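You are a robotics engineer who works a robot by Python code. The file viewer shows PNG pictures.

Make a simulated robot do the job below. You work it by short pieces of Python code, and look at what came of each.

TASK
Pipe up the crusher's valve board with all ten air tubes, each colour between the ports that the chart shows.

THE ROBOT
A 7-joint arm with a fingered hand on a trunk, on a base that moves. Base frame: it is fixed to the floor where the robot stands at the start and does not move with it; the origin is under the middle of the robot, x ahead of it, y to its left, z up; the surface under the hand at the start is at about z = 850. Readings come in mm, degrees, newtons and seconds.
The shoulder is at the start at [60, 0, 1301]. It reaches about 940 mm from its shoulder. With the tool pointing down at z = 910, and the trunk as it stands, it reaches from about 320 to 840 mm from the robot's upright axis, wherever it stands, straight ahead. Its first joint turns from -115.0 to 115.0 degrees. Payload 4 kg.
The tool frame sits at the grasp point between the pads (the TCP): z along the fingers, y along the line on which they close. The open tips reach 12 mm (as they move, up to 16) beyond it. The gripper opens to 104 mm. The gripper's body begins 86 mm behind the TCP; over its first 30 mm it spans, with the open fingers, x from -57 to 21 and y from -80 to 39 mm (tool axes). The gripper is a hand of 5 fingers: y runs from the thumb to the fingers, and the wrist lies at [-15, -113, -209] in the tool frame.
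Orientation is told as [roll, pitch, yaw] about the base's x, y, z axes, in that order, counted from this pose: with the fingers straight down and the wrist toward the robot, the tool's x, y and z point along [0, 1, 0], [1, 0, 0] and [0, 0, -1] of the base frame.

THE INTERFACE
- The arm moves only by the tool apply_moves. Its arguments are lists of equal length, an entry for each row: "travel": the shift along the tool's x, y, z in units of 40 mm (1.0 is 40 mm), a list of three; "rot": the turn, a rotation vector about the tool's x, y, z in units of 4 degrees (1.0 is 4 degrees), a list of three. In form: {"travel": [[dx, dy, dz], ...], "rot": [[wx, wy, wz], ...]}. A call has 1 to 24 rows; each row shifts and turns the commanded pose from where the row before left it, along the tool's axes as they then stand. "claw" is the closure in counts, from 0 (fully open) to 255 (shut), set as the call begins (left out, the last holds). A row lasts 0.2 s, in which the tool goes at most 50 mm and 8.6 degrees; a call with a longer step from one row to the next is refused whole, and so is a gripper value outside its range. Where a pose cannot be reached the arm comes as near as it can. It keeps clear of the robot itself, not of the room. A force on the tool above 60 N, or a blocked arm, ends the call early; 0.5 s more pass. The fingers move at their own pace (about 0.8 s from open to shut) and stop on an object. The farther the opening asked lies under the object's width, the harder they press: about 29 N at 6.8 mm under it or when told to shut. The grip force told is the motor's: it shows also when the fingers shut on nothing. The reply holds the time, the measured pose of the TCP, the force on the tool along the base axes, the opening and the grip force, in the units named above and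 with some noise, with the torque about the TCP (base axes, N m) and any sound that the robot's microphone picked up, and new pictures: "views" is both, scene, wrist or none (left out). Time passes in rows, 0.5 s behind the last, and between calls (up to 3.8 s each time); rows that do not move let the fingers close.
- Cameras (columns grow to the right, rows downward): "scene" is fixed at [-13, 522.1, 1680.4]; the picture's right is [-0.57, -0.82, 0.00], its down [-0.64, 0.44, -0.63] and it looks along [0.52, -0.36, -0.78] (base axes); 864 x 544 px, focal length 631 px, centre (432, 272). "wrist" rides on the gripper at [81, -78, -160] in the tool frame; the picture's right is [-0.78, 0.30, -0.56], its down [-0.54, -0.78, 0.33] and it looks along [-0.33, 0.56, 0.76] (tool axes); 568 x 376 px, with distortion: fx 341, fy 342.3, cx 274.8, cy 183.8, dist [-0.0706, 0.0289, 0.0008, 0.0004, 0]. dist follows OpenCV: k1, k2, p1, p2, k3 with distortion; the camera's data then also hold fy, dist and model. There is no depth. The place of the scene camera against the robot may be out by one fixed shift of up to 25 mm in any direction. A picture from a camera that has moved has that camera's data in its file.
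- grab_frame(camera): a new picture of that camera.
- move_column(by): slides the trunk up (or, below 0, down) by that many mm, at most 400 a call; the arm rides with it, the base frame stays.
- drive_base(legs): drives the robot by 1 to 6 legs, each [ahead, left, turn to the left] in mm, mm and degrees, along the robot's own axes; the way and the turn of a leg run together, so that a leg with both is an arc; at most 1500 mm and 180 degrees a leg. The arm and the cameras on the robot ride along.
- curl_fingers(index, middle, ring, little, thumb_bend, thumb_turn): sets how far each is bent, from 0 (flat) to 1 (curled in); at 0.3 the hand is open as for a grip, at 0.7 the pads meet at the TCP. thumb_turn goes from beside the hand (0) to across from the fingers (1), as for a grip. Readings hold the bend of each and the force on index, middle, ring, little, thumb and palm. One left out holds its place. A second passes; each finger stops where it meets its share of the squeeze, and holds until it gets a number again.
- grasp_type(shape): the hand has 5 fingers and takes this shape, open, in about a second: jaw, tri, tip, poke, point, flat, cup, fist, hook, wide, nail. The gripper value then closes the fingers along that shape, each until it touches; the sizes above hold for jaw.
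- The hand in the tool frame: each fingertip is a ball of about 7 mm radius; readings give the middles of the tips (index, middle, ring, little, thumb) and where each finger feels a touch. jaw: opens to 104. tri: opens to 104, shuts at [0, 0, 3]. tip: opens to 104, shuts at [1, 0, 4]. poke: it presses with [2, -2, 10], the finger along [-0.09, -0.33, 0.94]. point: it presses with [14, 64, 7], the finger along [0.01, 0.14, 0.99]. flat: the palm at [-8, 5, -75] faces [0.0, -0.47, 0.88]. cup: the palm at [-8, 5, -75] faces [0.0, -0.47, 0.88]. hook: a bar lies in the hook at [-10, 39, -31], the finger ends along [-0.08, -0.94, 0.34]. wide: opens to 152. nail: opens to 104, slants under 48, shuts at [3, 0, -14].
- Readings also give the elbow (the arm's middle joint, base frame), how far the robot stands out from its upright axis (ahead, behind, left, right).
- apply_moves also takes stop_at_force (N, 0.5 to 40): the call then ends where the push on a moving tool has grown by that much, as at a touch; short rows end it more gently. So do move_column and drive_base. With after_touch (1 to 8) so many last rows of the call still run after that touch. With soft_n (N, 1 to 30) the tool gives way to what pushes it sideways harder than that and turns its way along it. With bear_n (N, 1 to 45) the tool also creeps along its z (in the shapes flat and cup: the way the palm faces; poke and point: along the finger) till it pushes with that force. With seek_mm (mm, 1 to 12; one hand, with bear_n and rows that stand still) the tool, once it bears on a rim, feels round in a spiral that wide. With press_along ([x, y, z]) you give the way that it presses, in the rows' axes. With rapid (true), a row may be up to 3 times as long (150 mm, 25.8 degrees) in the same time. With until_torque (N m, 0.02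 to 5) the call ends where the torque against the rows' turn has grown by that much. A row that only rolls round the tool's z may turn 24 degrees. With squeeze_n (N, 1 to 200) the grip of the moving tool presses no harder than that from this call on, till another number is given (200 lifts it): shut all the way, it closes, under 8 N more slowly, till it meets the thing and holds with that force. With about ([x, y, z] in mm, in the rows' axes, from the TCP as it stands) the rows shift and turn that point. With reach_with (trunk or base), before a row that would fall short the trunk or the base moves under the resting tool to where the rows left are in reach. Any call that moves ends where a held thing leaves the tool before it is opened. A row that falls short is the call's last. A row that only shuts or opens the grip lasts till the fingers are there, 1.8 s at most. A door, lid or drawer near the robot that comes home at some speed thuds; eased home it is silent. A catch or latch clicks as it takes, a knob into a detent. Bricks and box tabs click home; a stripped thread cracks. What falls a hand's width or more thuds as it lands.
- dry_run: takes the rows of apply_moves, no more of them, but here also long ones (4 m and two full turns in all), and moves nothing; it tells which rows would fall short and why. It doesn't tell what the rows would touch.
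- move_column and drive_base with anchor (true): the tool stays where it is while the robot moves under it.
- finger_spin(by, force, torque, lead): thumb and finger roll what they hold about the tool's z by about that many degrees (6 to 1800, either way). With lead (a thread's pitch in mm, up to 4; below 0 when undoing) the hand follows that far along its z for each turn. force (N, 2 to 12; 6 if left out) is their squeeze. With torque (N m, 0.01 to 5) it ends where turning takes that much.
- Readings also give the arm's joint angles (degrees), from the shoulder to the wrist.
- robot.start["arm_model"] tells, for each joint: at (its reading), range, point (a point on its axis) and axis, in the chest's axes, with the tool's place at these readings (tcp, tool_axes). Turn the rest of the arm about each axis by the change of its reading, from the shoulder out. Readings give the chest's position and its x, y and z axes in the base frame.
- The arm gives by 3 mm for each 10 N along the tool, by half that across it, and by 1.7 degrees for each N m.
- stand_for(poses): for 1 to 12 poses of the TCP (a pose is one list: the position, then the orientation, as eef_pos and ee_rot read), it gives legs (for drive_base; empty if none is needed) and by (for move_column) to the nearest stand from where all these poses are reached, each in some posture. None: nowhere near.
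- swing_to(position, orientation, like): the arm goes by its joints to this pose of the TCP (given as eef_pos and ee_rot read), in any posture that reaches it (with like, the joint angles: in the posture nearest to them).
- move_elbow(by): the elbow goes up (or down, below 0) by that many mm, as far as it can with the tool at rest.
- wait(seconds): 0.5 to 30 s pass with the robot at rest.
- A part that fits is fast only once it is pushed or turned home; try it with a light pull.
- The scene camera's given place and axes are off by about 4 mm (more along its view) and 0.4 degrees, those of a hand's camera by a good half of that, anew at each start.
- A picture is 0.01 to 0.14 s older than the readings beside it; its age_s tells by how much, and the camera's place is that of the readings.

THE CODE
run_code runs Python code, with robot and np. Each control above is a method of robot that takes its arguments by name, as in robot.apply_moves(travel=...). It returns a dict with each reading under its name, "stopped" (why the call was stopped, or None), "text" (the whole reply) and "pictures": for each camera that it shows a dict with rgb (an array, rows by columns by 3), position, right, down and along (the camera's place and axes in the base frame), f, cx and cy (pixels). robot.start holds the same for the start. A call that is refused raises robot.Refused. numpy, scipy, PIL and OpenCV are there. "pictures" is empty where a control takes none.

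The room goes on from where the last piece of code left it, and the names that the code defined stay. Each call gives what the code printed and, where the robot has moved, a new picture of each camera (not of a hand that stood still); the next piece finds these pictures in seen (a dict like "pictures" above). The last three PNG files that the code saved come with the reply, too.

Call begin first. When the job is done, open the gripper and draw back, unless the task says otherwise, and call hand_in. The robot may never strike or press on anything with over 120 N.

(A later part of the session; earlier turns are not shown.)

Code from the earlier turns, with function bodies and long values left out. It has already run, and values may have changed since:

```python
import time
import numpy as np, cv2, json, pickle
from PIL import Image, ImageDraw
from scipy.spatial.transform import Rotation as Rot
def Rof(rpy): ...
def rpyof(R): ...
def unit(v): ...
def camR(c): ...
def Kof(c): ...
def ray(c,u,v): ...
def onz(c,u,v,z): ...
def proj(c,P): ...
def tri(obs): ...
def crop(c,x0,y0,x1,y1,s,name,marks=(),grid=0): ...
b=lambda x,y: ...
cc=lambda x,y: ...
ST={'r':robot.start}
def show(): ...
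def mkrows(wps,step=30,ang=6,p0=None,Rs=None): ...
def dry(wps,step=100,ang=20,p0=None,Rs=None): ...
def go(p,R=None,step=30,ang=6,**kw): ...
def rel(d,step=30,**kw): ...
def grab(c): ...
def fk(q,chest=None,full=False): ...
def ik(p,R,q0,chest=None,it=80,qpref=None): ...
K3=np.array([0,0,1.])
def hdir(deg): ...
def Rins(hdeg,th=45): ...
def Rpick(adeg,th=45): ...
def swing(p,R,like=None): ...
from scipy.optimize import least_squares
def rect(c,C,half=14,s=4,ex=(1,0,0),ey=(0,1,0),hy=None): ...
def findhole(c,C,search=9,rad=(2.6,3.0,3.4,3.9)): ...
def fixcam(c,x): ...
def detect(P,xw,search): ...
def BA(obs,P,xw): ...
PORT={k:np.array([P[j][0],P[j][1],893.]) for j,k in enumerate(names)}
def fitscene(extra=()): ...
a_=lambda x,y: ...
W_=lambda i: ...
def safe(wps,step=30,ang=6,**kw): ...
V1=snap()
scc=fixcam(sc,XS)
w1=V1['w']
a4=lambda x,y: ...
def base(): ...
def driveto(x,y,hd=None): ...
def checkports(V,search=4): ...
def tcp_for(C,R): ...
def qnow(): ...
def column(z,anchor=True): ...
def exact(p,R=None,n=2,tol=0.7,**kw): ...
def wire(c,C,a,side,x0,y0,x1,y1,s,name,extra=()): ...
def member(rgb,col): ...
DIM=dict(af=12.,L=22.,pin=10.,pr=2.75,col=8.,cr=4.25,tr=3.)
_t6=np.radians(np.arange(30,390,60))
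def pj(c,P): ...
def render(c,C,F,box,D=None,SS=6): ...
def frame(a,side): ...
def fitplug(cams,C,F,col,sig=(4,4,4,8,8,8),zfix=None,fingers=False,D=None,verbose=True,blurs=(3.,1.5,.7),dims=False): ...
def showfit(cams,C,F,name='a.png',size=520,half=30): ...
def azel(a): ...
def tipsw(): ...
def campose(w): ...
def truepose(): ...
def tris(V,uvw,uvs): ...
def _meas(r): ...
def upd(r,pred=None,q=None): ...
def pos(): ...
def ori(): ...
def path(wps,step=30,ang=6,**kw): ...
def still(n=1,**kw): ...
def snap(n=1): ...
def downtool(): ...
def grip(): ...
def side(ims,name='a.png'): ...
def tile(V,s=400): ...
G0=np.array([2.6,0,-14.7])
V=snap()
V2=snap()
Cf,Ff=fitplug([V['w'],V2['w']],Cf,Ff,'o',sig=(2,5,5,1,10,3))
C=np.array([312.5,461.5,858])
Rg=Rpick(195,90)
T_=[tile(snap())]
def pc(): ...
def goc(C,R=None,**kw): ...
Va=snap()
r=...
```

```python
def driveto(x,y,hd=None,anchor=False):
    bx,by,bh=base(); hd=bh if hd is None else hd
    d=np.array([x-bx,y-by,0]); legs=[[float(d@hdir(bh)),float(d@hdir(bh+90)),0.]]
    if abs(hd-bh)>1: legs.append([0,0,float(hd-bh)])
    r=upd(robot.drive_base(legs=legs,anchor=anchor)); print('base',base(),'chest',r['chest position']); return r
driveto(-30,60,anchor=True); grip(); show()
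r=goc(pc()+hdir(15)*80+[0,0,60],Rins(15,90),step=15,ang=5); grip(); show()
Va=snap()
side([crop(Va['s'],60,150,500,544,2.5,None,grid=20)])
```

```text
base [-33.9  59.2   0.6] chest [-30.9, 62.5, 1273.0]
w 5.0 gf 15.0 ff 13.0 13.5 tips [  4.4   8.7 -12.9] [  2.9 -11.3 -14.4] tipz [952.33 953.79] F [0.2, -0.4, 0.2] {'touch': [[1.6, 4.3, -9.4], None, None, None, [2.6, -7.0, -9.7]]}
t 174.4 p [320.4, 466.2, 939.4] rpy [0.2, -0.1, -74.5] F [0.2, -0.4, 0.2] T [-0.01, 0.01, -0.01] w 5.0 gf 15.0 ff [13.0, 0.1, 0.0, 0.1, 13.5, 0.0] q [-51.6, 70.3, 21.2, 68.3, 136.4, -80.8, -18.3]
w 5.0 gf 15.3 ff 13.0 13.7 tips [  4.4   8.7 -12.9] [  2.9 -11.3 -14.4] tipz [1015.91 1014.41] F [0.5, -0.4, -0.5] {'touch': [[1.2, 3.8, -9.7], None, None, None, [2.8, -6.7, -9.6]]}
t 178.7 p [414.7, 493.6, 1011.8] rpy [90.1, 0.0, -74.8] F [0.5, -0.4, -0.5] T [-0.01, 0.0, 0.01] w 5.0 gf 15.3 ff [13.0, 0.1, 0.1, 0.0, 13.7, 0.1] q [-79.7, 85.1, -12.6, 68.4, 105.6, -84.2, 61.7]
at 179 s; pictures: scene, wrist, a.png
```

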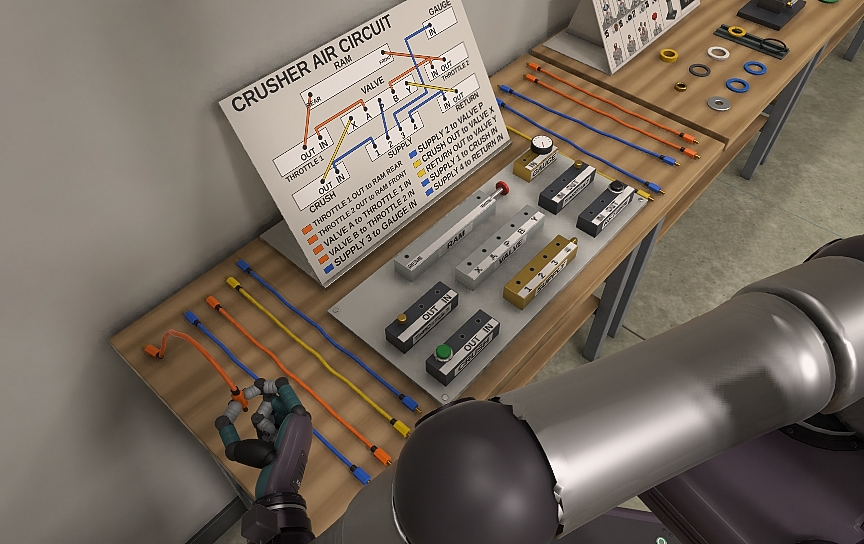

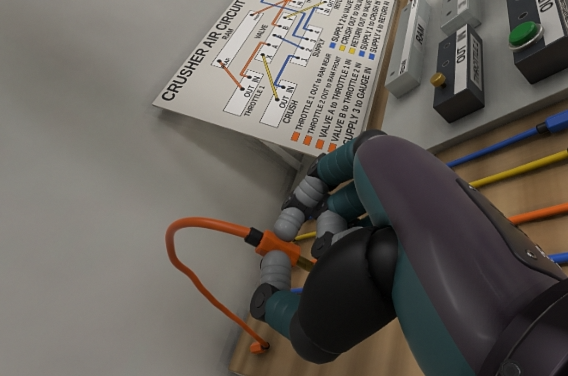

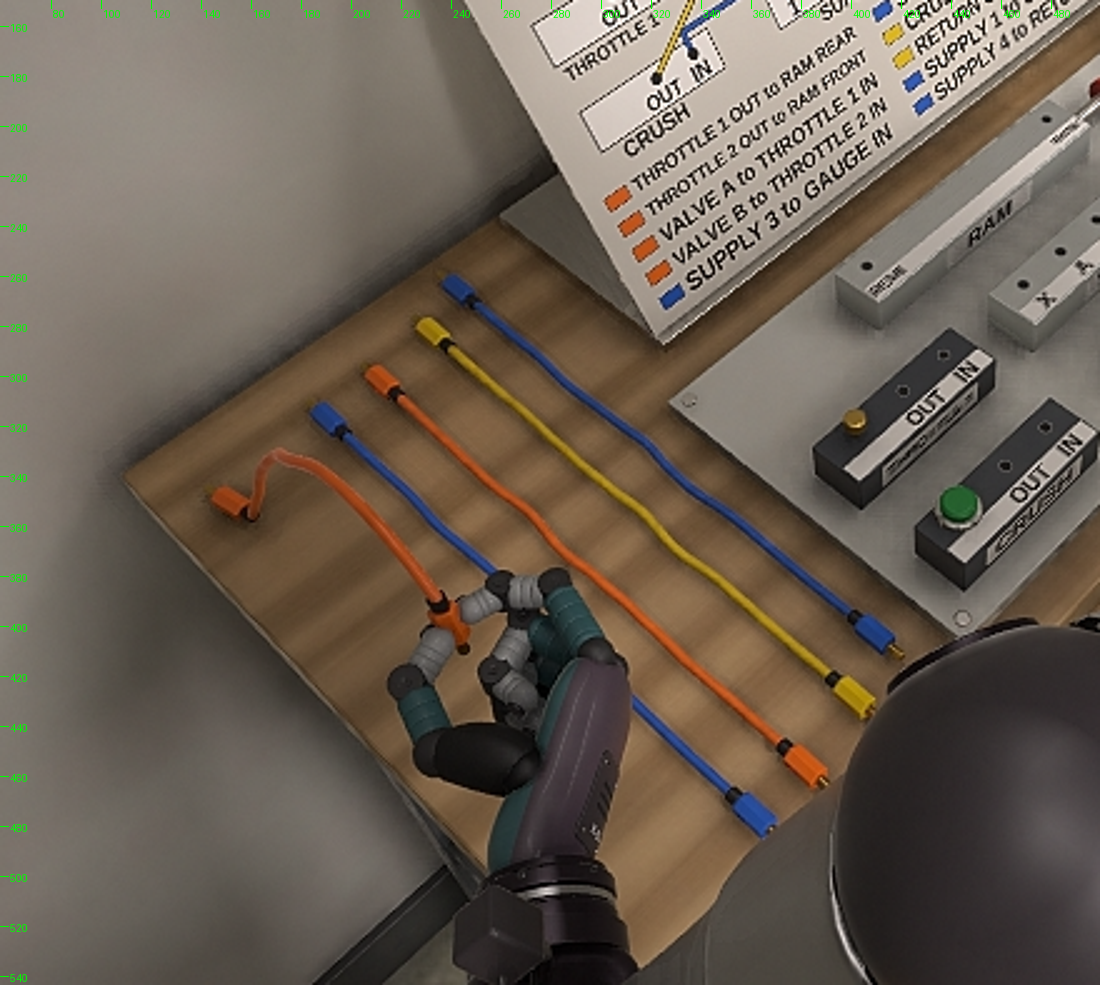

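```python
side([crop(Va['w'],150,200,330,376,4.5,None,grid=20),crop(Va['s'],130,315,260,420,7.5,None,grid=10)])
print(tri([(Va['w'],258,347),(Va['s'],151.5,350)]))
```

```text
(array([661.54, 563.13, 851.9 ]), [array([ 0.1, -0.4]), array([-0.2,  0.1])])
at 179 s; pictures: a.png
```

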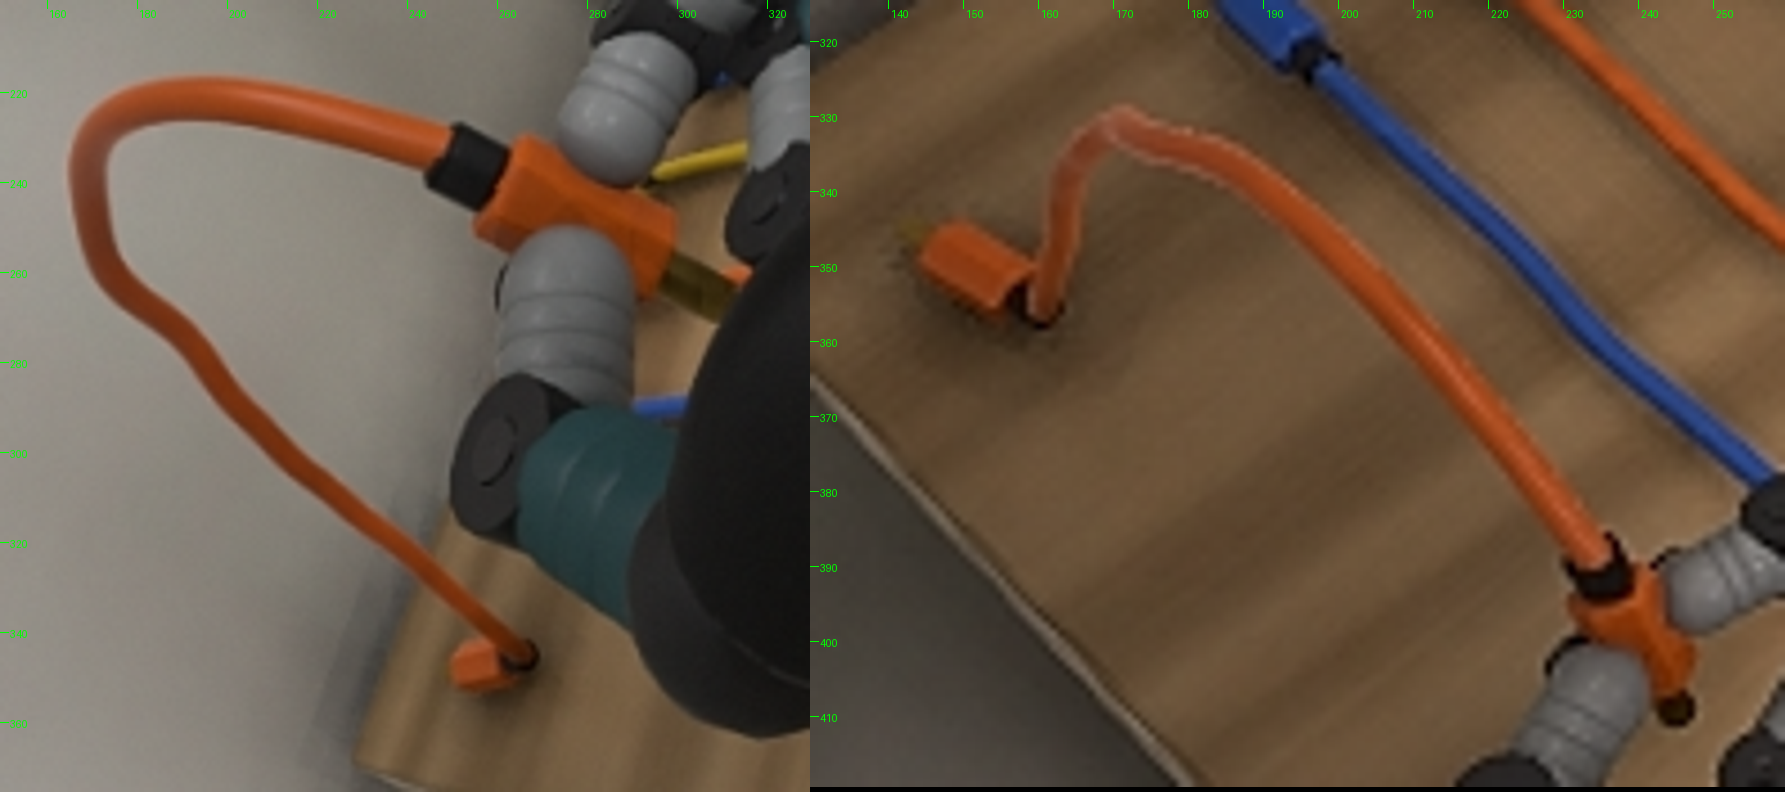

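```python
lib7 = r'''
from scipy.ndimage import map_coordinates
def _inside(Q,D,m=.25):
    s=Q[...,0];y=Q[...,1];z=Q[...,2];h=D['L']/2;r=np.hypot(y,z)
    hexd=np.maximum(np.abs(y),np.abs(y)*.5+np.abs(z)*.866)
    return ((np.abs(s)<h-m)&(hexd<D['af']/2-m))|((s>0)&(s<h+D['pin']-m)&(r<D['pr']-m))|((s<0)&(s>-h-D['col']+m)&(r<D['cr']-m))
def _edges(camL,D,hexed=True):
    h=D['L']/2;P=[];T=[];K=[]
    def seg(p,q,k,n):
        for t in (np.arange(n)+.5)/n: P.append(p+(q-p)*t);T.append(unit(q-p));K.append(k)
    rv=D['af']/1.732; hx=[np.array([0,rv*np.cos(t),rv*np.sin(t)]) for t in _t6]; ex=np.array([1.,0,0])
    fn=[unit(hx[i]+hx[(i+1)%6]) for i in range(6)]; vis=[(camL-fn[i]*D['af']/2)@fn[i]>0 for i in range(6)]
    for i in range(6):
        seg(hx[i]-(h-1.5)*ex,hx[i]+(h-1.5)*ex,0 if vis[i]!=vis[i-1] else 1,14)
        for sg in (1,-1): seg(hx[i]+sg*h*ex,hx[(i+1)%6]+sg*h*ex,0 if vis[i]!=(sg*camL[0]>h) else 1,4)
    n=unit(np.cross(ex,camL))
    for sg in (1,-1):
        seg((h+.7)*ex+sg*D['pr']*n,(h+D['pin']-1)*ex+sg*D['pr']*n,2,7)
        seg(-(h+.7)*ex+sg*D['cr']*n,-(h+D['col']-.7)*ex+sg*D['cr']*n,3,6)
    for s,r,k in ((h,D['pr'],2),(-h,D['cr'],3),(-h-D['col'],D['cr'],4)):
        for t in np.radians(np.arange(0,360,20)):
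            P.append(np.array([s,r*np.cos(t),r*np.sin(t)]));T.append(np.array([0,-np.sin(t),np.cos(t)]));K.append(k)
    return np.array(P),np.array(T),np.array(K)
def caps_block(X,o,caps):
    d=o-X; L=np.linalg.norm(d,axis=1,keepdims=True); d=d/L; out=np.zeros(len(X),bool)
    for p,q,r in caps:
        for t in np.linspace(0,1,12):
            c=p+(q-p)*t; s=np.clip(((c-X)*d).sum(1,keepdims=True),0,L); out|=np.linalg.norm(X+s*d-c,axis=1)<r
    return out
def edgefit(cams,C,F,col,sig=(3,3,3,10,6,6),caps=(),zfix=None,D=None,rng=(5,3.5,2.5,2,1.5,1.5),verbose=True,dims=False,roll=True):
    D0=dict(DIM if D is None else D); C=np.array(C,float); sig=np.array(sig,float); dk=('af','L','pr','col','cr')
    ims=[]
    for c in cams:
        f=c['rgb'].astype(np.float32); ims.append((cv2.GaussianBlur(np.log(f+12),(0,0),.5),cv2.GaussianBlur(member(c['rgb'],col),(0,0),.5)))
    def un(x):
        Dd=dict(D0)
        if dims:
            for k,v in zip(dk,x[6:]): Dd[k]+=v
        return C+F@x[:3],F@Rot.from_rotvec(np.radians(x[3:6])).as_matrix(),Dd
    def run(x):
      score=0
      for rg in rng:
        Cc,Fc,Dd=un(x); M=[]; score=0
        for c,(L,mem) in zip(cams,ims):
            camL=Fc.T@(c['position']-Cc); P,T,K=_edges(camL,Dd)
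            d=camL-P; d/=np.linalg.norm(d,axis=1,keepdims=True)
            ok=~_inside(P[:,None]+d[:,None]*np.arange(.6,45,.6)[None,:,None],Dd).any(1)
            X=Cc+P@Fc.T
            if len(caps): ok&=~caps_block(X,c['position'],caps)
            uv=pj(c,X); t=pj(c,X+T@Fc.T*.3)-uv; tl=np.linalg.norm(t,axis=1); k=c['f']/np.linalg.norm(camL); ok&=tl>.3*k*.25
            t/=tl[:,None]+1e-9; n=np.c_[-t[:,1],t[:,0]]
            H,W=mem.shape; ok&=(uv[:,0]>3)&(uv[:,0]<W-4)&(uv[:,1]>3)&(uv[:,1]<H-4)
            r_=max(1.,rg*min(1,k/1.8)); s=np.arange(-r_-.75,r_+.76,.25)
            prof=0;mp=0
            for o in (-.7,0,.7):
                Z=uv[:,None]+n[:,None]*s[None,:,None]+t[:,None]*o
                prof=prof+np.stack([map_coordinates(L[...,j],[Z[...,1],Z[...,0]],order=1,mode='nearest') for j in range(3)],-1)/3
                mp=mp+map_coordinates(mem,[Z[...,1],Z[...,0]],order=1,mode='nearest')/3
            lin=np.exp(prof); dl=(lin[:,6:]-lin[:,:-6])/(lin.mean(axis=(1,2))[:,None,None]+10)
            g=np.linalg.norm(dl,axis=2); ss=s[3:-3]; dm=np.abs(mp[:,6:]-mp[:,:-6])
            gg=g*np.where((K==0)[:,None],.25+dm,1)*np.exp(-.5*(ss/(r_*1.1))**2)[None]
            j=gg.argmax(1); ii=np.arange(len(j)); gm=gg[ii,j]; ok&=(j>0)&(j<len(ss)-1)
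            ok&=np.where(K<2,mp.max(1)>.45,True)
            w=np.minimum(gm/.25,1)*np.array([1,.6,.8,1,.6])[K]*ok*min(1,k/1.2)
            score+=(w*np.exp(-.5*(ss[j]/.7)**2)).sum()
            M.append((c,camL,uv+n*ss[j][:,None],n,w,P))
        def res(x):
            Cc,Fc,Dd=un(x); out=[]
            for c,camL,tg,n,w,P in M:
                if dims: P=_edges(camL,Dd)[0]
                e=((pj(c,Cc+P@Fc.T)-tg)*n).sum(1); sc_=max(.5,rg*.35)
                out.append(np.sqrt(w)*np.sign(e)*np.sqrt(np.log1p((e/sc_)**2))*sc_/.8)
            out.append(x[:6]/sig)
            if dims: out.append(x[6:]/2)
            if zfix is not None: out.append([(Cc[2]-zfix[0])/zfix[1]])
            return np.concatenate(out)
        s_=least_squares(lambda y:res(y+x),np.zeros(len(x)),diff_step=None,max_nfev=12); x=x+s_.x
      J=s_.jac; cov=np.linalg.inv(J.T@J+1e-9*np.eye(len(x)))
      return x,score,cov
    best=None
    for r0 in ((0,20,-20) if roll else (0,)):
        x=np.zeros(11 if dims else 6); F0=F; F=F0@Rot.from_rotvec([np.radians(r0),0,0]).as_matrix()
        x,score,cov=run(x); out=un(x); F=F0
        if best is None or score>best[0]: best=(score,out,cov)
    Cc,Fc,Dd=best[1]
    if verbose: print('edgefit score %.0f'%best[0],'sd',np.sqrt(np.diag(best[2]))[:6],{k:round(float(Dd[k]),2) for k in dk} if dims else '')
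    ST['score']=best[0]
    return Cc,Fc
def fingercaps(V,shape=None):
    shape=shape or ST['r']['shape']; t=V['tips']; W=lambda p:V['p']+V['R']@np.array(p,float)
    d4={'nail':(0,-20,-3),'tip':(0,-12,-14),'tri':(0,-12,-14)}.get(shape,(0,-12,-14)); d0={'nail':(0,18,-6)}.get(shape,(0,11,-14))
    return [(W(t[4]),W(t[4]+d4),8.6),(W(t[0]),W(t[0]+d0),8.),(W((2,-42,-52)),W((2,-32,-85)),20.)]
def intool(V,C,F):
    c=V['R'].T@(C-V['p']); a=V['R'].T@F[:,0]
    print('in tool: C',c,'a',a,'theta %.1f side %.1f'%(np.degrees(np.arctan2(-a[0],a[2])),np.degrees(np.arcsin(a[1]))),'roll %.0f'%((np.degrees(np.arctan2(V['R'][:,1]@F[:,2],V['R'][:,1]@F[:,1]))+30)%60-30))
    return c,a
'''
open('lib7.py','w').write(lib7); exec(lib7)
t0=time.time()
for C_,col in (([314,366.3,856],'o'),([307.3,402.2,856],'b'),(onz(w1,*a4(850,605),856),'y')):
    C2_,F2_=edgefit([V1['w'],V2['w'],scc],C_,frame(hdir(192.7),hdir(102)),col,dims=True); print(C2_,azel(F2_[:,0]),azel(F2_[:,1]))
showfit([V1['w'],V2['w'],scc],C2_,F2_,'b.png',size=400)
Ch,Fh=edgefit([Va['w'],Va['s']],Va['p']+Va['R']@[2,-1,-9],frame(Va['R']@[-1,0,0],Va['R'][:,1]),'o',caps=fingercaps(Va)); intool(Va,Ch,Fh)
showfit([Va['w'],Va['s']],Ch,Fh); print(time.time()-t0)
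```

```text
edgefit score 190 sd [0.14 0.24 0.25 1.51 1.11 0.8 ] {'af': 12.0, 'L': 20.76, 'pr': 1.24, 'col': 8.42, 'cr': 4.31}
[314.41 366.12 855.59] [192.1   2.6] [102.1  -0.1]
edgefit score 182 sd [0.14 0.16 0.23 1.51 1.16 0.58] {'af': 11.3, 'L': 20.8, 'pr': 0.72, 'col': 7.29, 'cr': 4.22}
[307.06 402.42 857.09] [194.8  -5.1] [104.3  -5.9]
edgefit score 202 sd [0.15 0.19 0.27 1.4  1.13 0.84] {'af': 11.99, 'L': 20.3, 'pr': 0.06, 'col': 8.49, 'cr': 4.3}
[333.01 322.27 855.09] [193.  -0.] [103.   -1.5]
edgefit score 100 sd [0.23 0.24 0.49 1.71 1.33 0.74] 
in tool: C [ 1.55 -0.92 -9.42] a [-0.95 -0.07 -0.31] theta 107.9 side -4.2 roll -1
90.81518745422363
at 179 s; pictures: b.png, a.png
```

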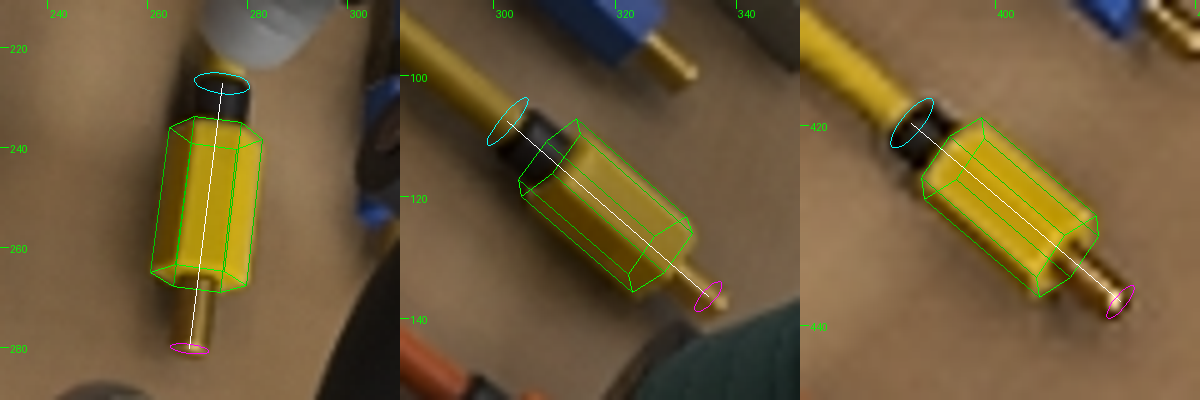

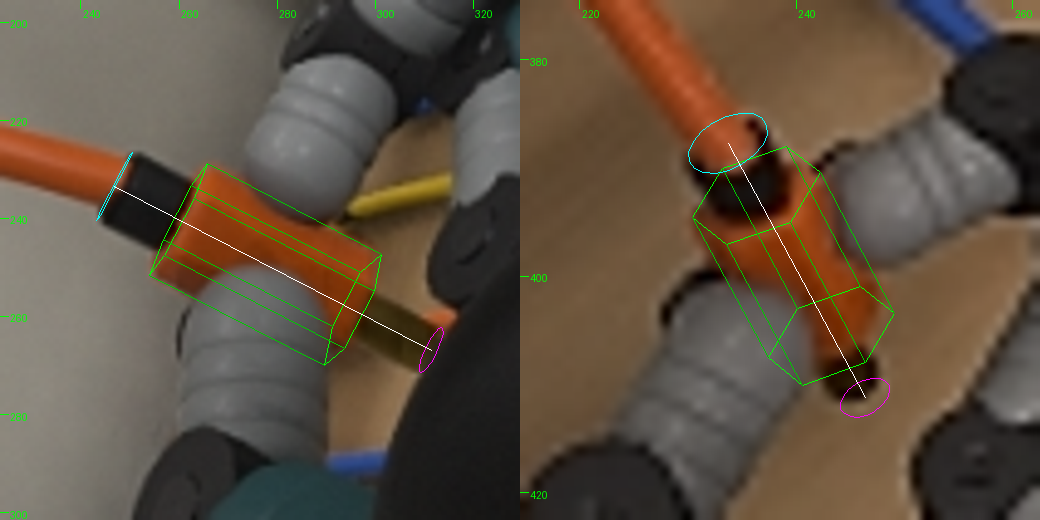

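```python
DIM.update(L=20.4,pin=11.6,col=8.3,cr=4.3)
open('lib7.py','a').write("\nDIM.update(L=20.4,pin=11.6,col=8.3,cr=4.3)\n")
G0=np.array([2.5,-1,-9.5])
C=np.array([305,452,856.]); Rg=Rpick(195,90)
r=goc(C+[0,0,90],Rg,step=15,ang=5); grip()
driveto(-55,260,anchor=True)
r=goc(C+[0,0,8],Rg,step=15); 
V=snap(); Ch,Fh=edgefit([V['w']],V['p']+V['R']@G0,frame(V['R']@[-1,0,0],V['R'][:,1]),'o',caps=fingercaps(V),roll=False); intool(V,Ch,Fh)
showfit([V['w']],Ch,Fh)
r=go(tcp_for(C-[0,0,3],Rg),Rg,step=1,stop_at_force=2); grip(); print(pc())
```

```text
w 5.0 gf 14.8 ff 13.1 13.7 tips [  4.4   8.7 -12.9] [  2.9 -11.3 -14.4] tipz [948.77 950.34] F [0.8, 0.3, -0.2] {'touch': [[2.1, 4.7, -9.2], None, None, None, [2.9, -7.1, -9.8]]}
base [-49.8 262.5   0.9] chest [-52.0, 259.6, 1274.0]
edgefit score 53 sd [0.63 0.69 1.35 2.2  1.57 0.98] 
in tool: C [  3.63  -1.72 -10.04] a [-0.96 -0.11 -0.25] theta 104.6 side -6.3 roll 3
STOPPED: stopped in row 11: the force on the tool changed by as much as was asked; the commanded pose now lies on the r
w 4.6 gf 14.7 ff 16.0 15.2 tips [  4.1   8.8 -12.9] [  4.1 -11.6 -15.1] tipz [861.13 863.22] F [-0.4, -0.1, -0.2] {'touch': [[2.1, 3.7, -8.7], None, None, None, [4.6, -7.3, -11.3]]}
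[304.98 452.57 857.67]
at 193 s; pictures: scene, wrist, a.png
```

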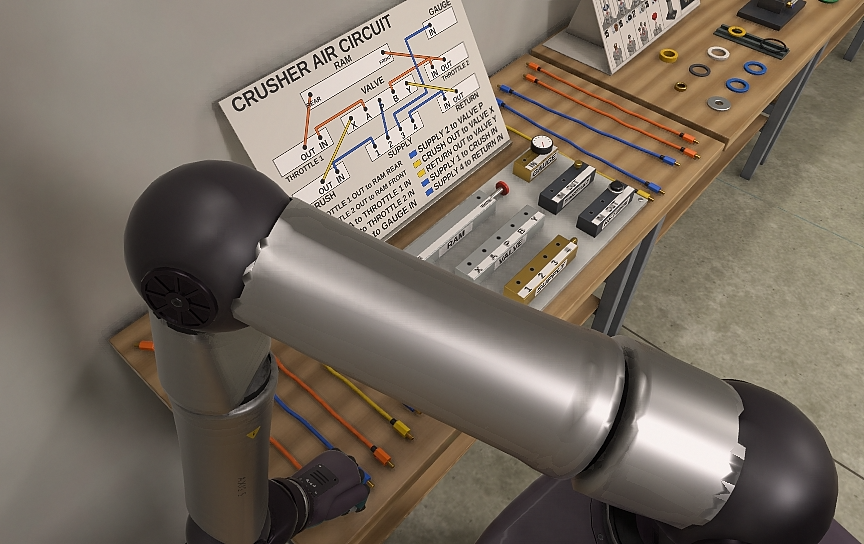

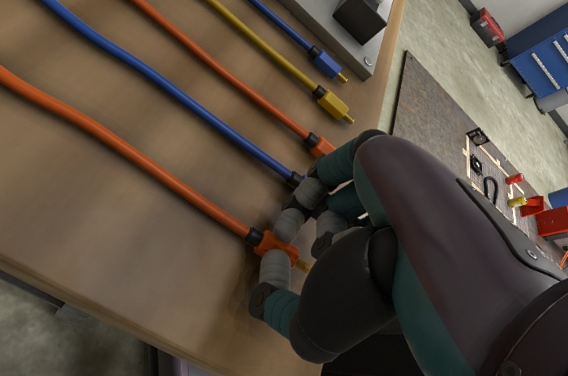

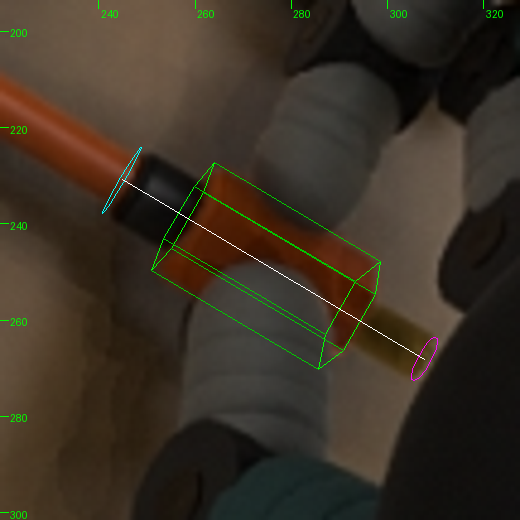

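```python
Cc=pc(); Cc[2]=856.3
r=still(3,claw=255,squeeze_n=9); grip()
T_=[]
for th in (75,60,48):
    R=Rpick(195,th); r=go(tcp_for(Cc,R),R,step=3,ang=3); grip()
    V=snap(); T_.append(tile(V))
    if r['stopped']: break
side(T_)
```

```text
w 4.8 gf 9.7 ff 9.9 9.3 tips [  3.5   8.2 -12.4] [  2.6 -11.8 -14.7] tipz [860.62 862.82] F [-0.3, -0.1, -0.3] {'touch': [[2.4, 3.7, -9.9], None, None, None, [4.2, -6.2, -11.4]]}
w 5.9 gf 9.0 ff 11.6 11.9 tips [  3.6   8.  -14.4] [  2.2 -13.2 -14.7] tipz [861.52 862.2 ] F [0.0, 0.2, 3.5] {'touch': [[1.9, 3.6, -9.7], None, None, None, [-0.3, -7.9, -10.0]]}
w 6.8 gf 9.1 ff 11.5 14.1 tips [  3.8   8.  -15.2] [  2.2 -13.2 -14.7] tipz [861.17 861.53] F [-1.0, 0.6, 6.2] {'touch': [[4.8, 4.5, -12.4], None, None, None, [2.2, -7.7, -11.3]]}
w 6.8 gf 8.9 ff 12.1 13.9 tips [  4.3   9.  -14.6] [  2.2 -13.2 -14.7] tipz [859.24 860.67] F [-0.1, 1.0, 10.3] {'touch': [[5.1, 5.5, -12.2], None, None, None, [2.5, -8.4, -11.2]]}
at 200 s; pictures: scene, wrist, a.png
```

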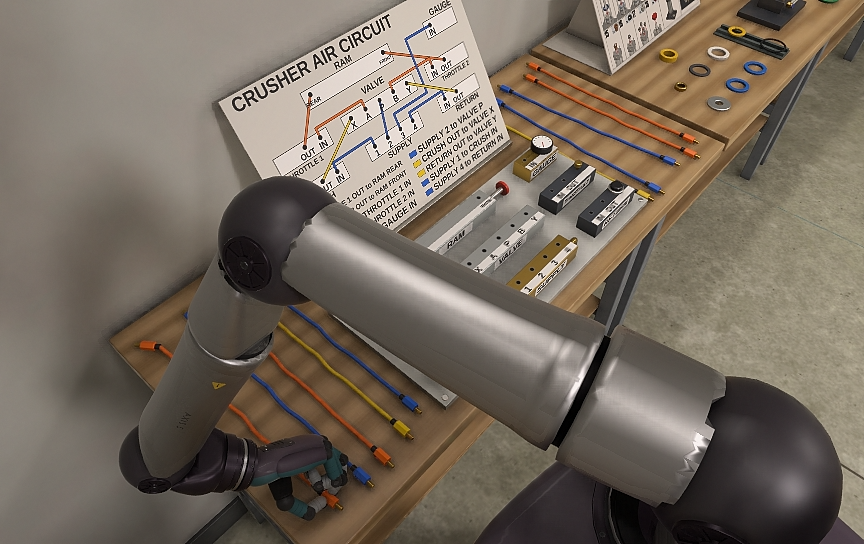

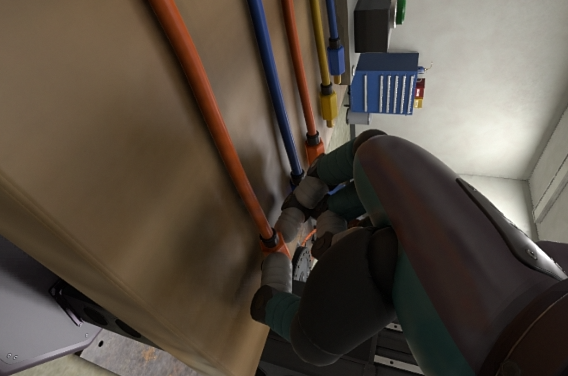

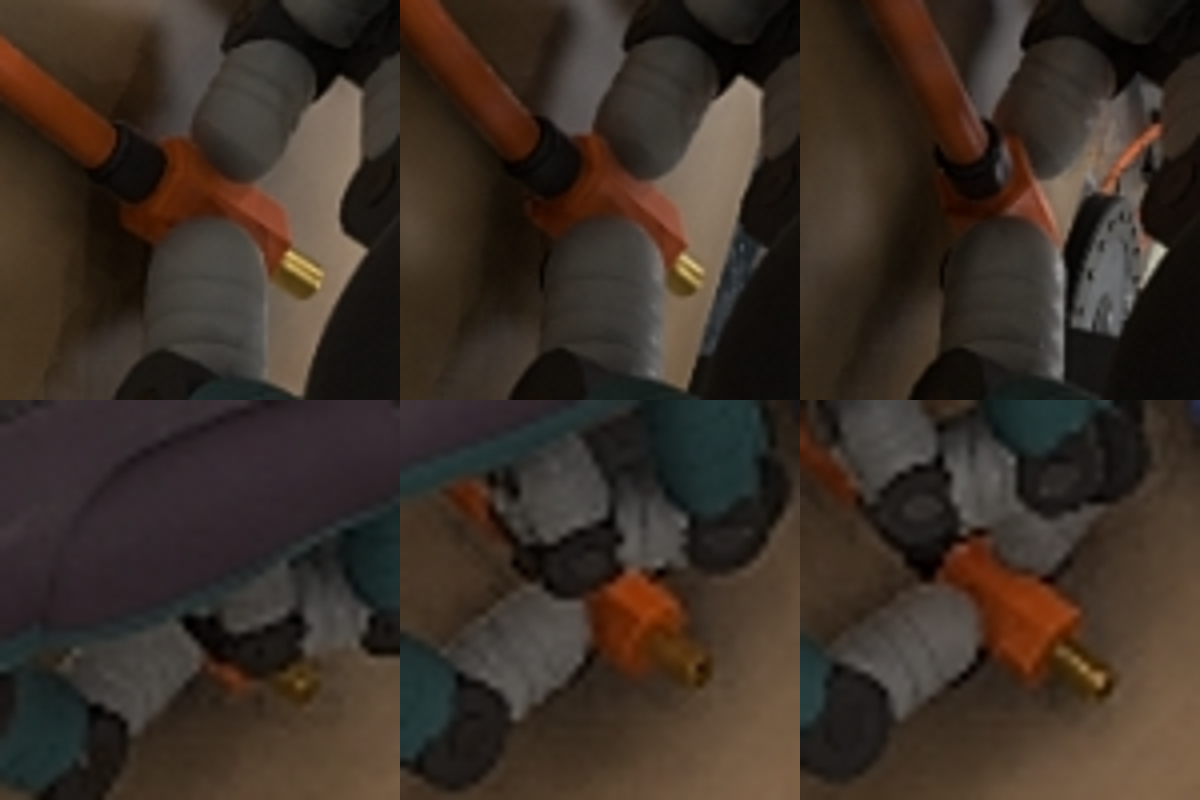

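```python
r=rel([0,0,15],step=4); grip()
def inhand(V,col,th,cams='ws',C0=None,sig=(3,3,3,10,8,8),roll=False,name='a.png'):
    a=V['R']@np.array([-np.sin(np.radians(th)),0,np.cos(np.radians(th))]); cs=[V[k] for k in cams]
    C,F=edgefit(cs,V['p']+V['R']@(G0 if C0 is None else np.array(C0,float)),frame(a,V['R'][:,1]),col,caps=fingercaps(V),roll=roll,sig=sig)
    out=intool(V,C,F)
    if name: showfit([V['w'],V['s']],C,F,name)
    return C,F
if not r['stopped']:
    still(10); grip()
    V=snap(); Ch,Fh=inhand(V,'o',60,C0=[-1,-2,-10])
```

```text
STOPPED: stopped in row 4: the held thing left the tool; the commanded pose is now the measured one
w 0.0 gf 5.7 ff 0.0 0.0 tips [  4.    5.5 -13.4] [  2.   -6.3 -13.9] tipz [870.04 871.77] F [-0.5, 0.4, 0.3] {}
at 201 s; pictures: scene, wrist
```

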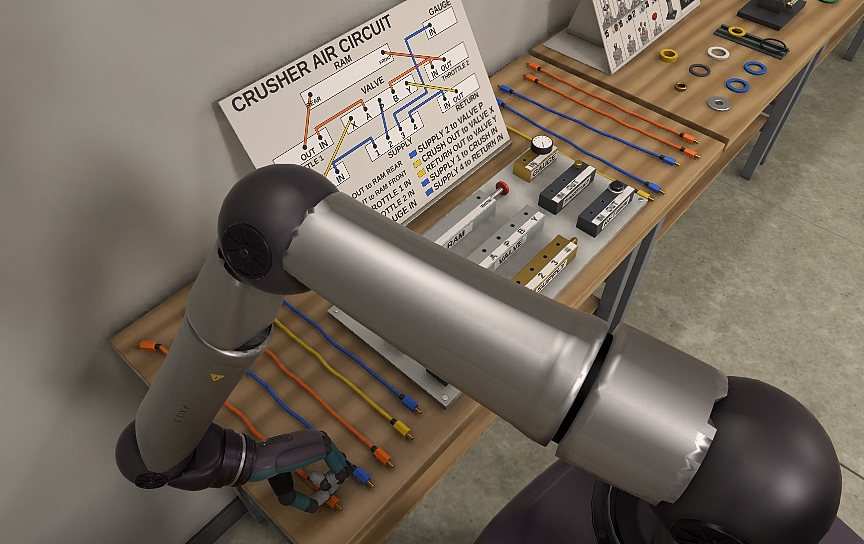

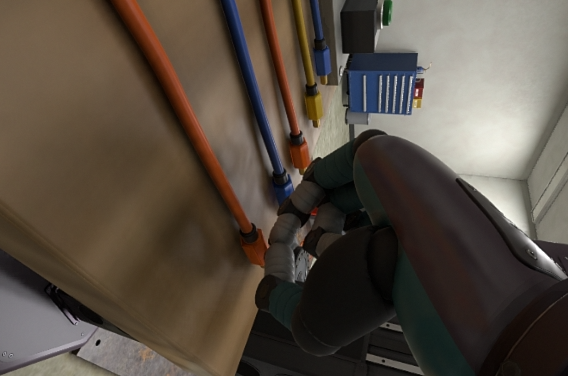

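```python
rel([0,0,30]); r=still(3,claw=195,squeeze_n=200)
V=snap()
O=PORT['P'].copy(); O[2]=0; vv=hdir(12.8); uu=hdir(-77.2)
def B(u,v,z): return O+u*uu+v*vv+[0,0,z]
def toB(p): return np.array([(p-O)@uu,(p-O)@vv,p[2]])
def topview(c,z,u0,u1,v0,v1,s=1.2,grid=50):
    im=rect(c,B((u0+u1)/2,(v0+v1)/2,z),(u1-u0)/2,s,ex=uu,ey=-vv,hy=(v1-v0)/2); I=Image.fromarray(im);D=ImageDraw.Draw(I)
    for u in range(int(np.ceil(u0/grid))*grid,int(u1),grid): D.line([(u-u0)*s,0,(u-u0)*s,8],fill=(0,255,0));D.text(((u-u0)*s+2,8),str(u),fill=(0,255,0))
    for v in range(int(np.ceil(v0/grid))*grid,int(v1),grid): D.line([0,(v1-v)*s,8,(v1-v)*s],fill=(0,255,0));D.text((10,(v1-v)*s-5),str(v),fill=(0,255,0))
    return I
topview(scc,850,-600,620,-240,400,1.3).save('a.png')
print({k:np.round(toB(p)[:2],1).tolist() for k,p in PORT.items()})
Cf,Ff=edgefit([V['w'],V['s']],[298,450,856],frame(hdir(195),hdir(105)),'o',zfix=(856,.3),sig=(4,4,4,5,3,8),roll=False); print(Cf,toB(Cf),azel(Ff[:,0]))
showfit([V['w'],V['s']],Cf,Ff,'b.png',size=350)
```

```text
{'RAM_R': [-131.7, 86.0], 'RAM_F': [51.9, 85.8], 'X': [-75.8, 0.0], 'A': [-37.9, -0.0], 'P': [0.0, 0.0], 'B': [38.0, 0.0], 'Y': [76.0, -0.0], 'S1': [-53.9, -81.8], 'S2': [-18.0, -81.9], 'S3': [17.9, -81.8], 'S4': [54.1, -82.0], 'T1O': [-189.7, 0.1], 'T1I': [-152.7, 0.0], 'CO': [-189.6, -81.8], 'CI': [-152.6, -81.8], 'G': [186.8, 85.8], 'T2I': [152.9, 0.0], 'T2O': [190.0, 0.0], 'RI': [152.7, -81.9], 'RO': [189.6, -81.8]}
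edgefit score 77 sd [0.5  0.18 0.23 1.66 1.32 0.99] 
[299.   450.47 856.1 ] [-474.81 -108.18  856.1 ] [195.1  -4. ]
at 204 s; pictures: scene, wrist, a.png, b.png
```

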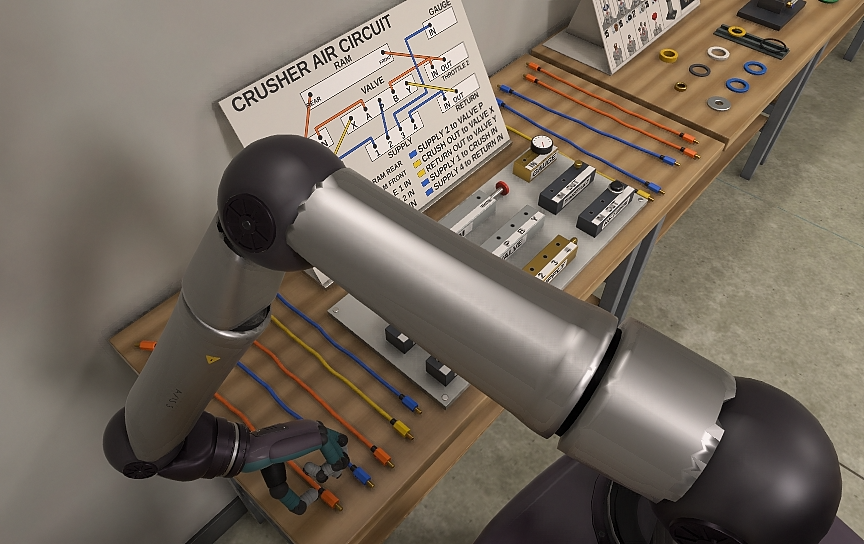

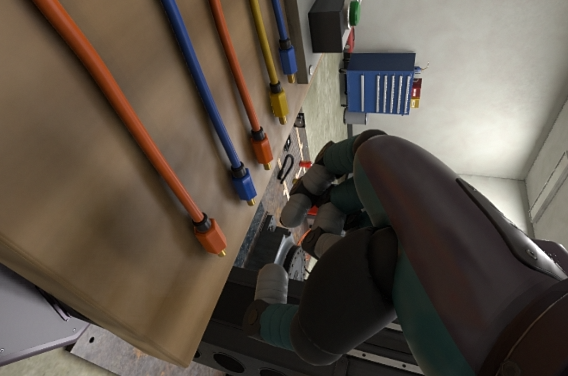

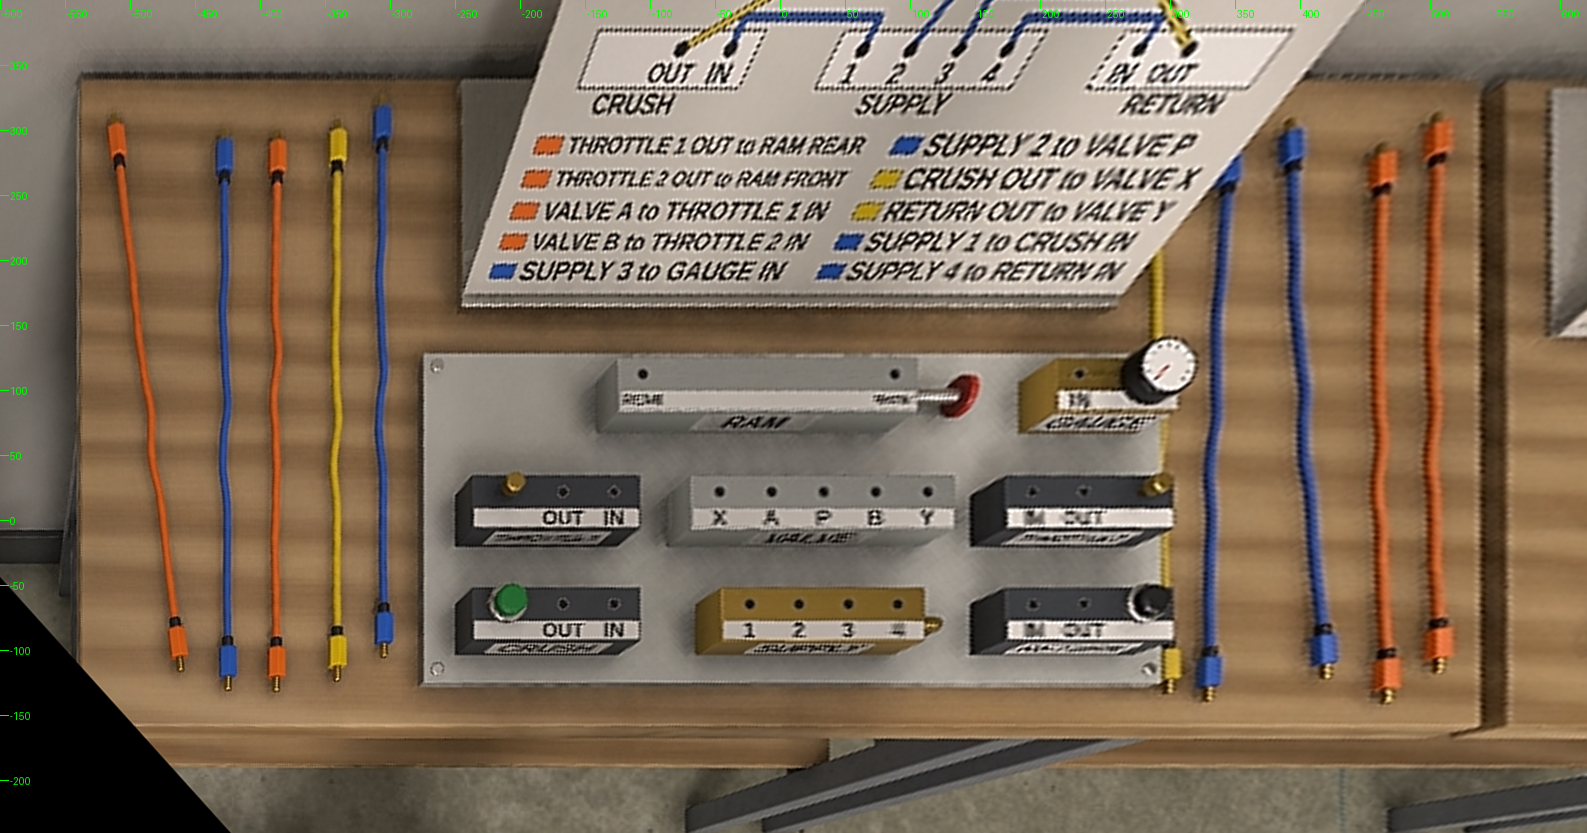

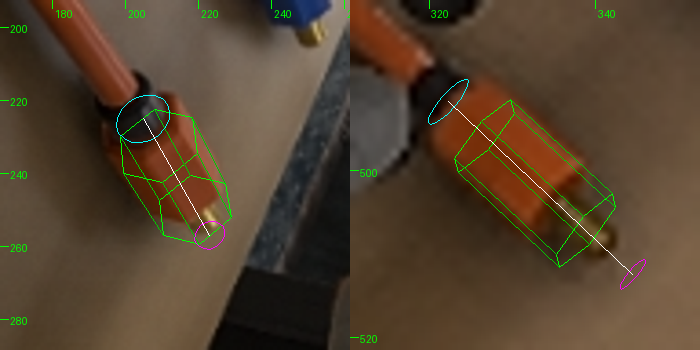

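```python
lib8 = r'''
def locate(cams,C,az,col,z=856,el=0,sig=5,roll=False,zs=.3,**kw):
    a=hdir(az)*np.cos(np.radians(el))+K3*np.sin(np.radians(el))
    C,F=fitplug(cams,C,frame(a,hdir(az-90)),col,zfix=None if z is None else (z,zs/5),sig=(sig,sig,sig,2 if z else 10,10,1),verbose=False,blurs=(4.,2.,1.))
    C,F=edgefit(cams,C,frame(F[:,0],np.cross(F[:,0],K3)),col,zfix=None if z is None else (z,zs),sig=(2,2,2,8,2 if z else 8,6),roll=roll,rng=(3,2,1.5,1.5),**kw)
    print('plug',C,'B',toB(C),'az/el',azel(F[:,0])); return C,F
GN=np.array([2.6,0,-14.7])
def nailpick(C,az,zs=850,sq=6,hover=30,lift=16,op=195):
    global G0
    G0=GN.copy(); R=Rpick(az,90); C=np.array([C[0],C[1],zs+8.5])
    if ST['r']['shape']!='nail': upd(robot.grasp_type(shape='nail'))
    safe([(tcp_for(C+[0,0,hover],R),R)],claw=op,squeeze_n=200); still(2)
    go(tcp_for(C+[0,0,4],R),R,step=9)
    go(tcp_for(C+[0,0,-3],R),R,step=1,stop_at_force=3)
    still(4,bear_n=3); grip()
    still(9,bear_n=3,claw=255,squeeze_n=sq); grip()
    r=rel([0,0,lift],step=8); grip()
    return r
'''
open('lib8.py','w').write(lib8); exec(lib8)
Cf,Ff=locate([V['w'],V['s']],[303,451,856],195,'o')
r=nailpick(Cf,azel(Ff[:,0])[0])
if not r['stopped']:
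    C=B(-478,-192,880); r=goc(C,Rpick(194,90),step=12); r=goc(C-[0,0,22],step=6); grip()
    r=still(5,claw=190,squeeze_n=200)
    rel([0,0,40])
    V=snap()
```

```text
edgefit score 133 sd [0.22 0.11 0.15 1.32 0.67 0.51] 
plug [305.3  452.06 855.91] B [-474.97 -101.69  855.91] az/el [195.3  -1.1]
STOPPED: stopped in row 8: the force on the tool changed by as much as was asked; the commanded pose now lies on the ro
w 24.1 gf 0.1 ff 2.4 0.0 tips [  2.7  19.2 -14. ] [  3.2 -19.8 -14.7] tipz [856.94 857.58] F [0.1, -0.6, 3.1] {'touch': [[5.8, 15.3, -6.9], None, None, None, None]}
w 9.5 gf 5.9 ff 6.8 5.2 tips [  4.3  10.2 -13.7] [  1.9 -13.  -14.7] tipz [856.71 857.71] F [-0.8, -0.5, 2.2] {'touch': [[3.8, 6.6, -13.0], None, None, None, [3.0, -8.2, -13.1]]}
w 8.9 gf 5.9 ff 4.5 4.0 tips [  4.9  11.3 -13.4] [  1.9 -13.  -14.7] tipz [870.92 872.2 ] F [-0.1, -0.1, -0.2] {'touch': [[3.9, 6.2, -13.1], None, None, None, [2.5, -8.6, -13.6]]}
w 7.5 gf 5.9 ff 4.7 4.8 tips [  3.9   9.  -14.2] [  3.4 -13.2 -15.2] tipz [857.2  858.16] F [0.3, 0.3, -1.0] {'touch': [[2.5, 5.1, -12.3], None, None, None, [2.8, -8.3, -14.2]]}
at 221 s; pictures: scene, wrist
```

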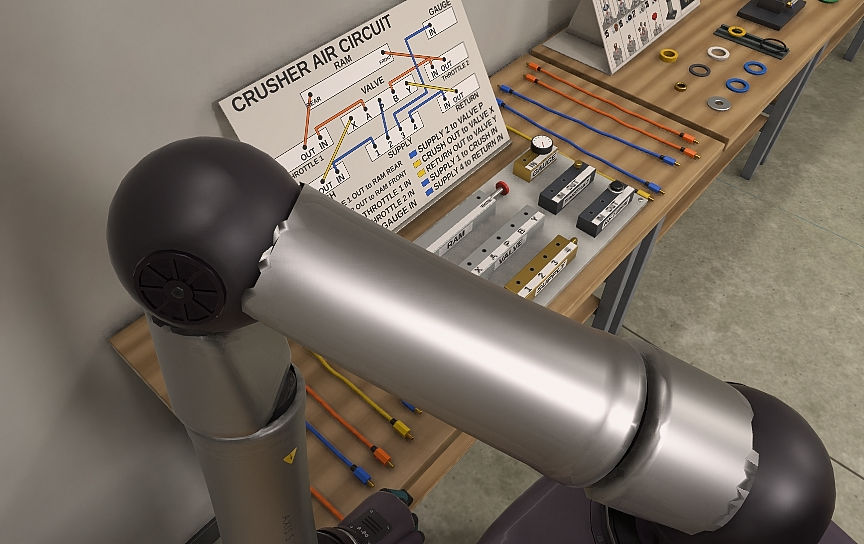

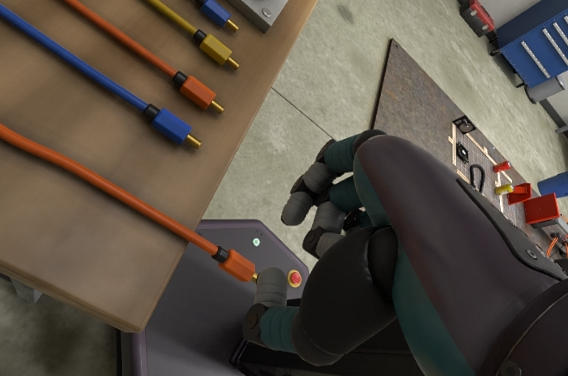

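```python
GT=np.array([1.0,-0.7,3.1]); G0=GT.copy()
V0=V
goc(B(-478,-192,925),step=20)
upd(robot.grasp_type(shape='tip')); still(4,claw=180)
goc(B(-478,-192,895),Rpick(194,48)); V=snap()
C,e=tri([(V0['w'],238,267),(V['w'],*proj(V['w'],B(-478,-192,852)))]); print(C,e)
Cf,Ff=locate([V0['w'],V['w']],B(-478,-192,852),194,'o',z=None,el=-5)
showfit([V0['w'],V['w']],Cf,Ff)
```

```text
[215.59 437.21 851.56] [array([ 0.9, -3.8]), array([-1.9,  3.5])]
edgefit score 169 sd [0.22 0.11 0.17 0.99 0.6  0.43] 
plug [215.56 438.18 848.97] B [-481.32 -192.27  848.97] az/el [194.  -10.4]
at 228 s; pictures: scene, wrist, a.png
```

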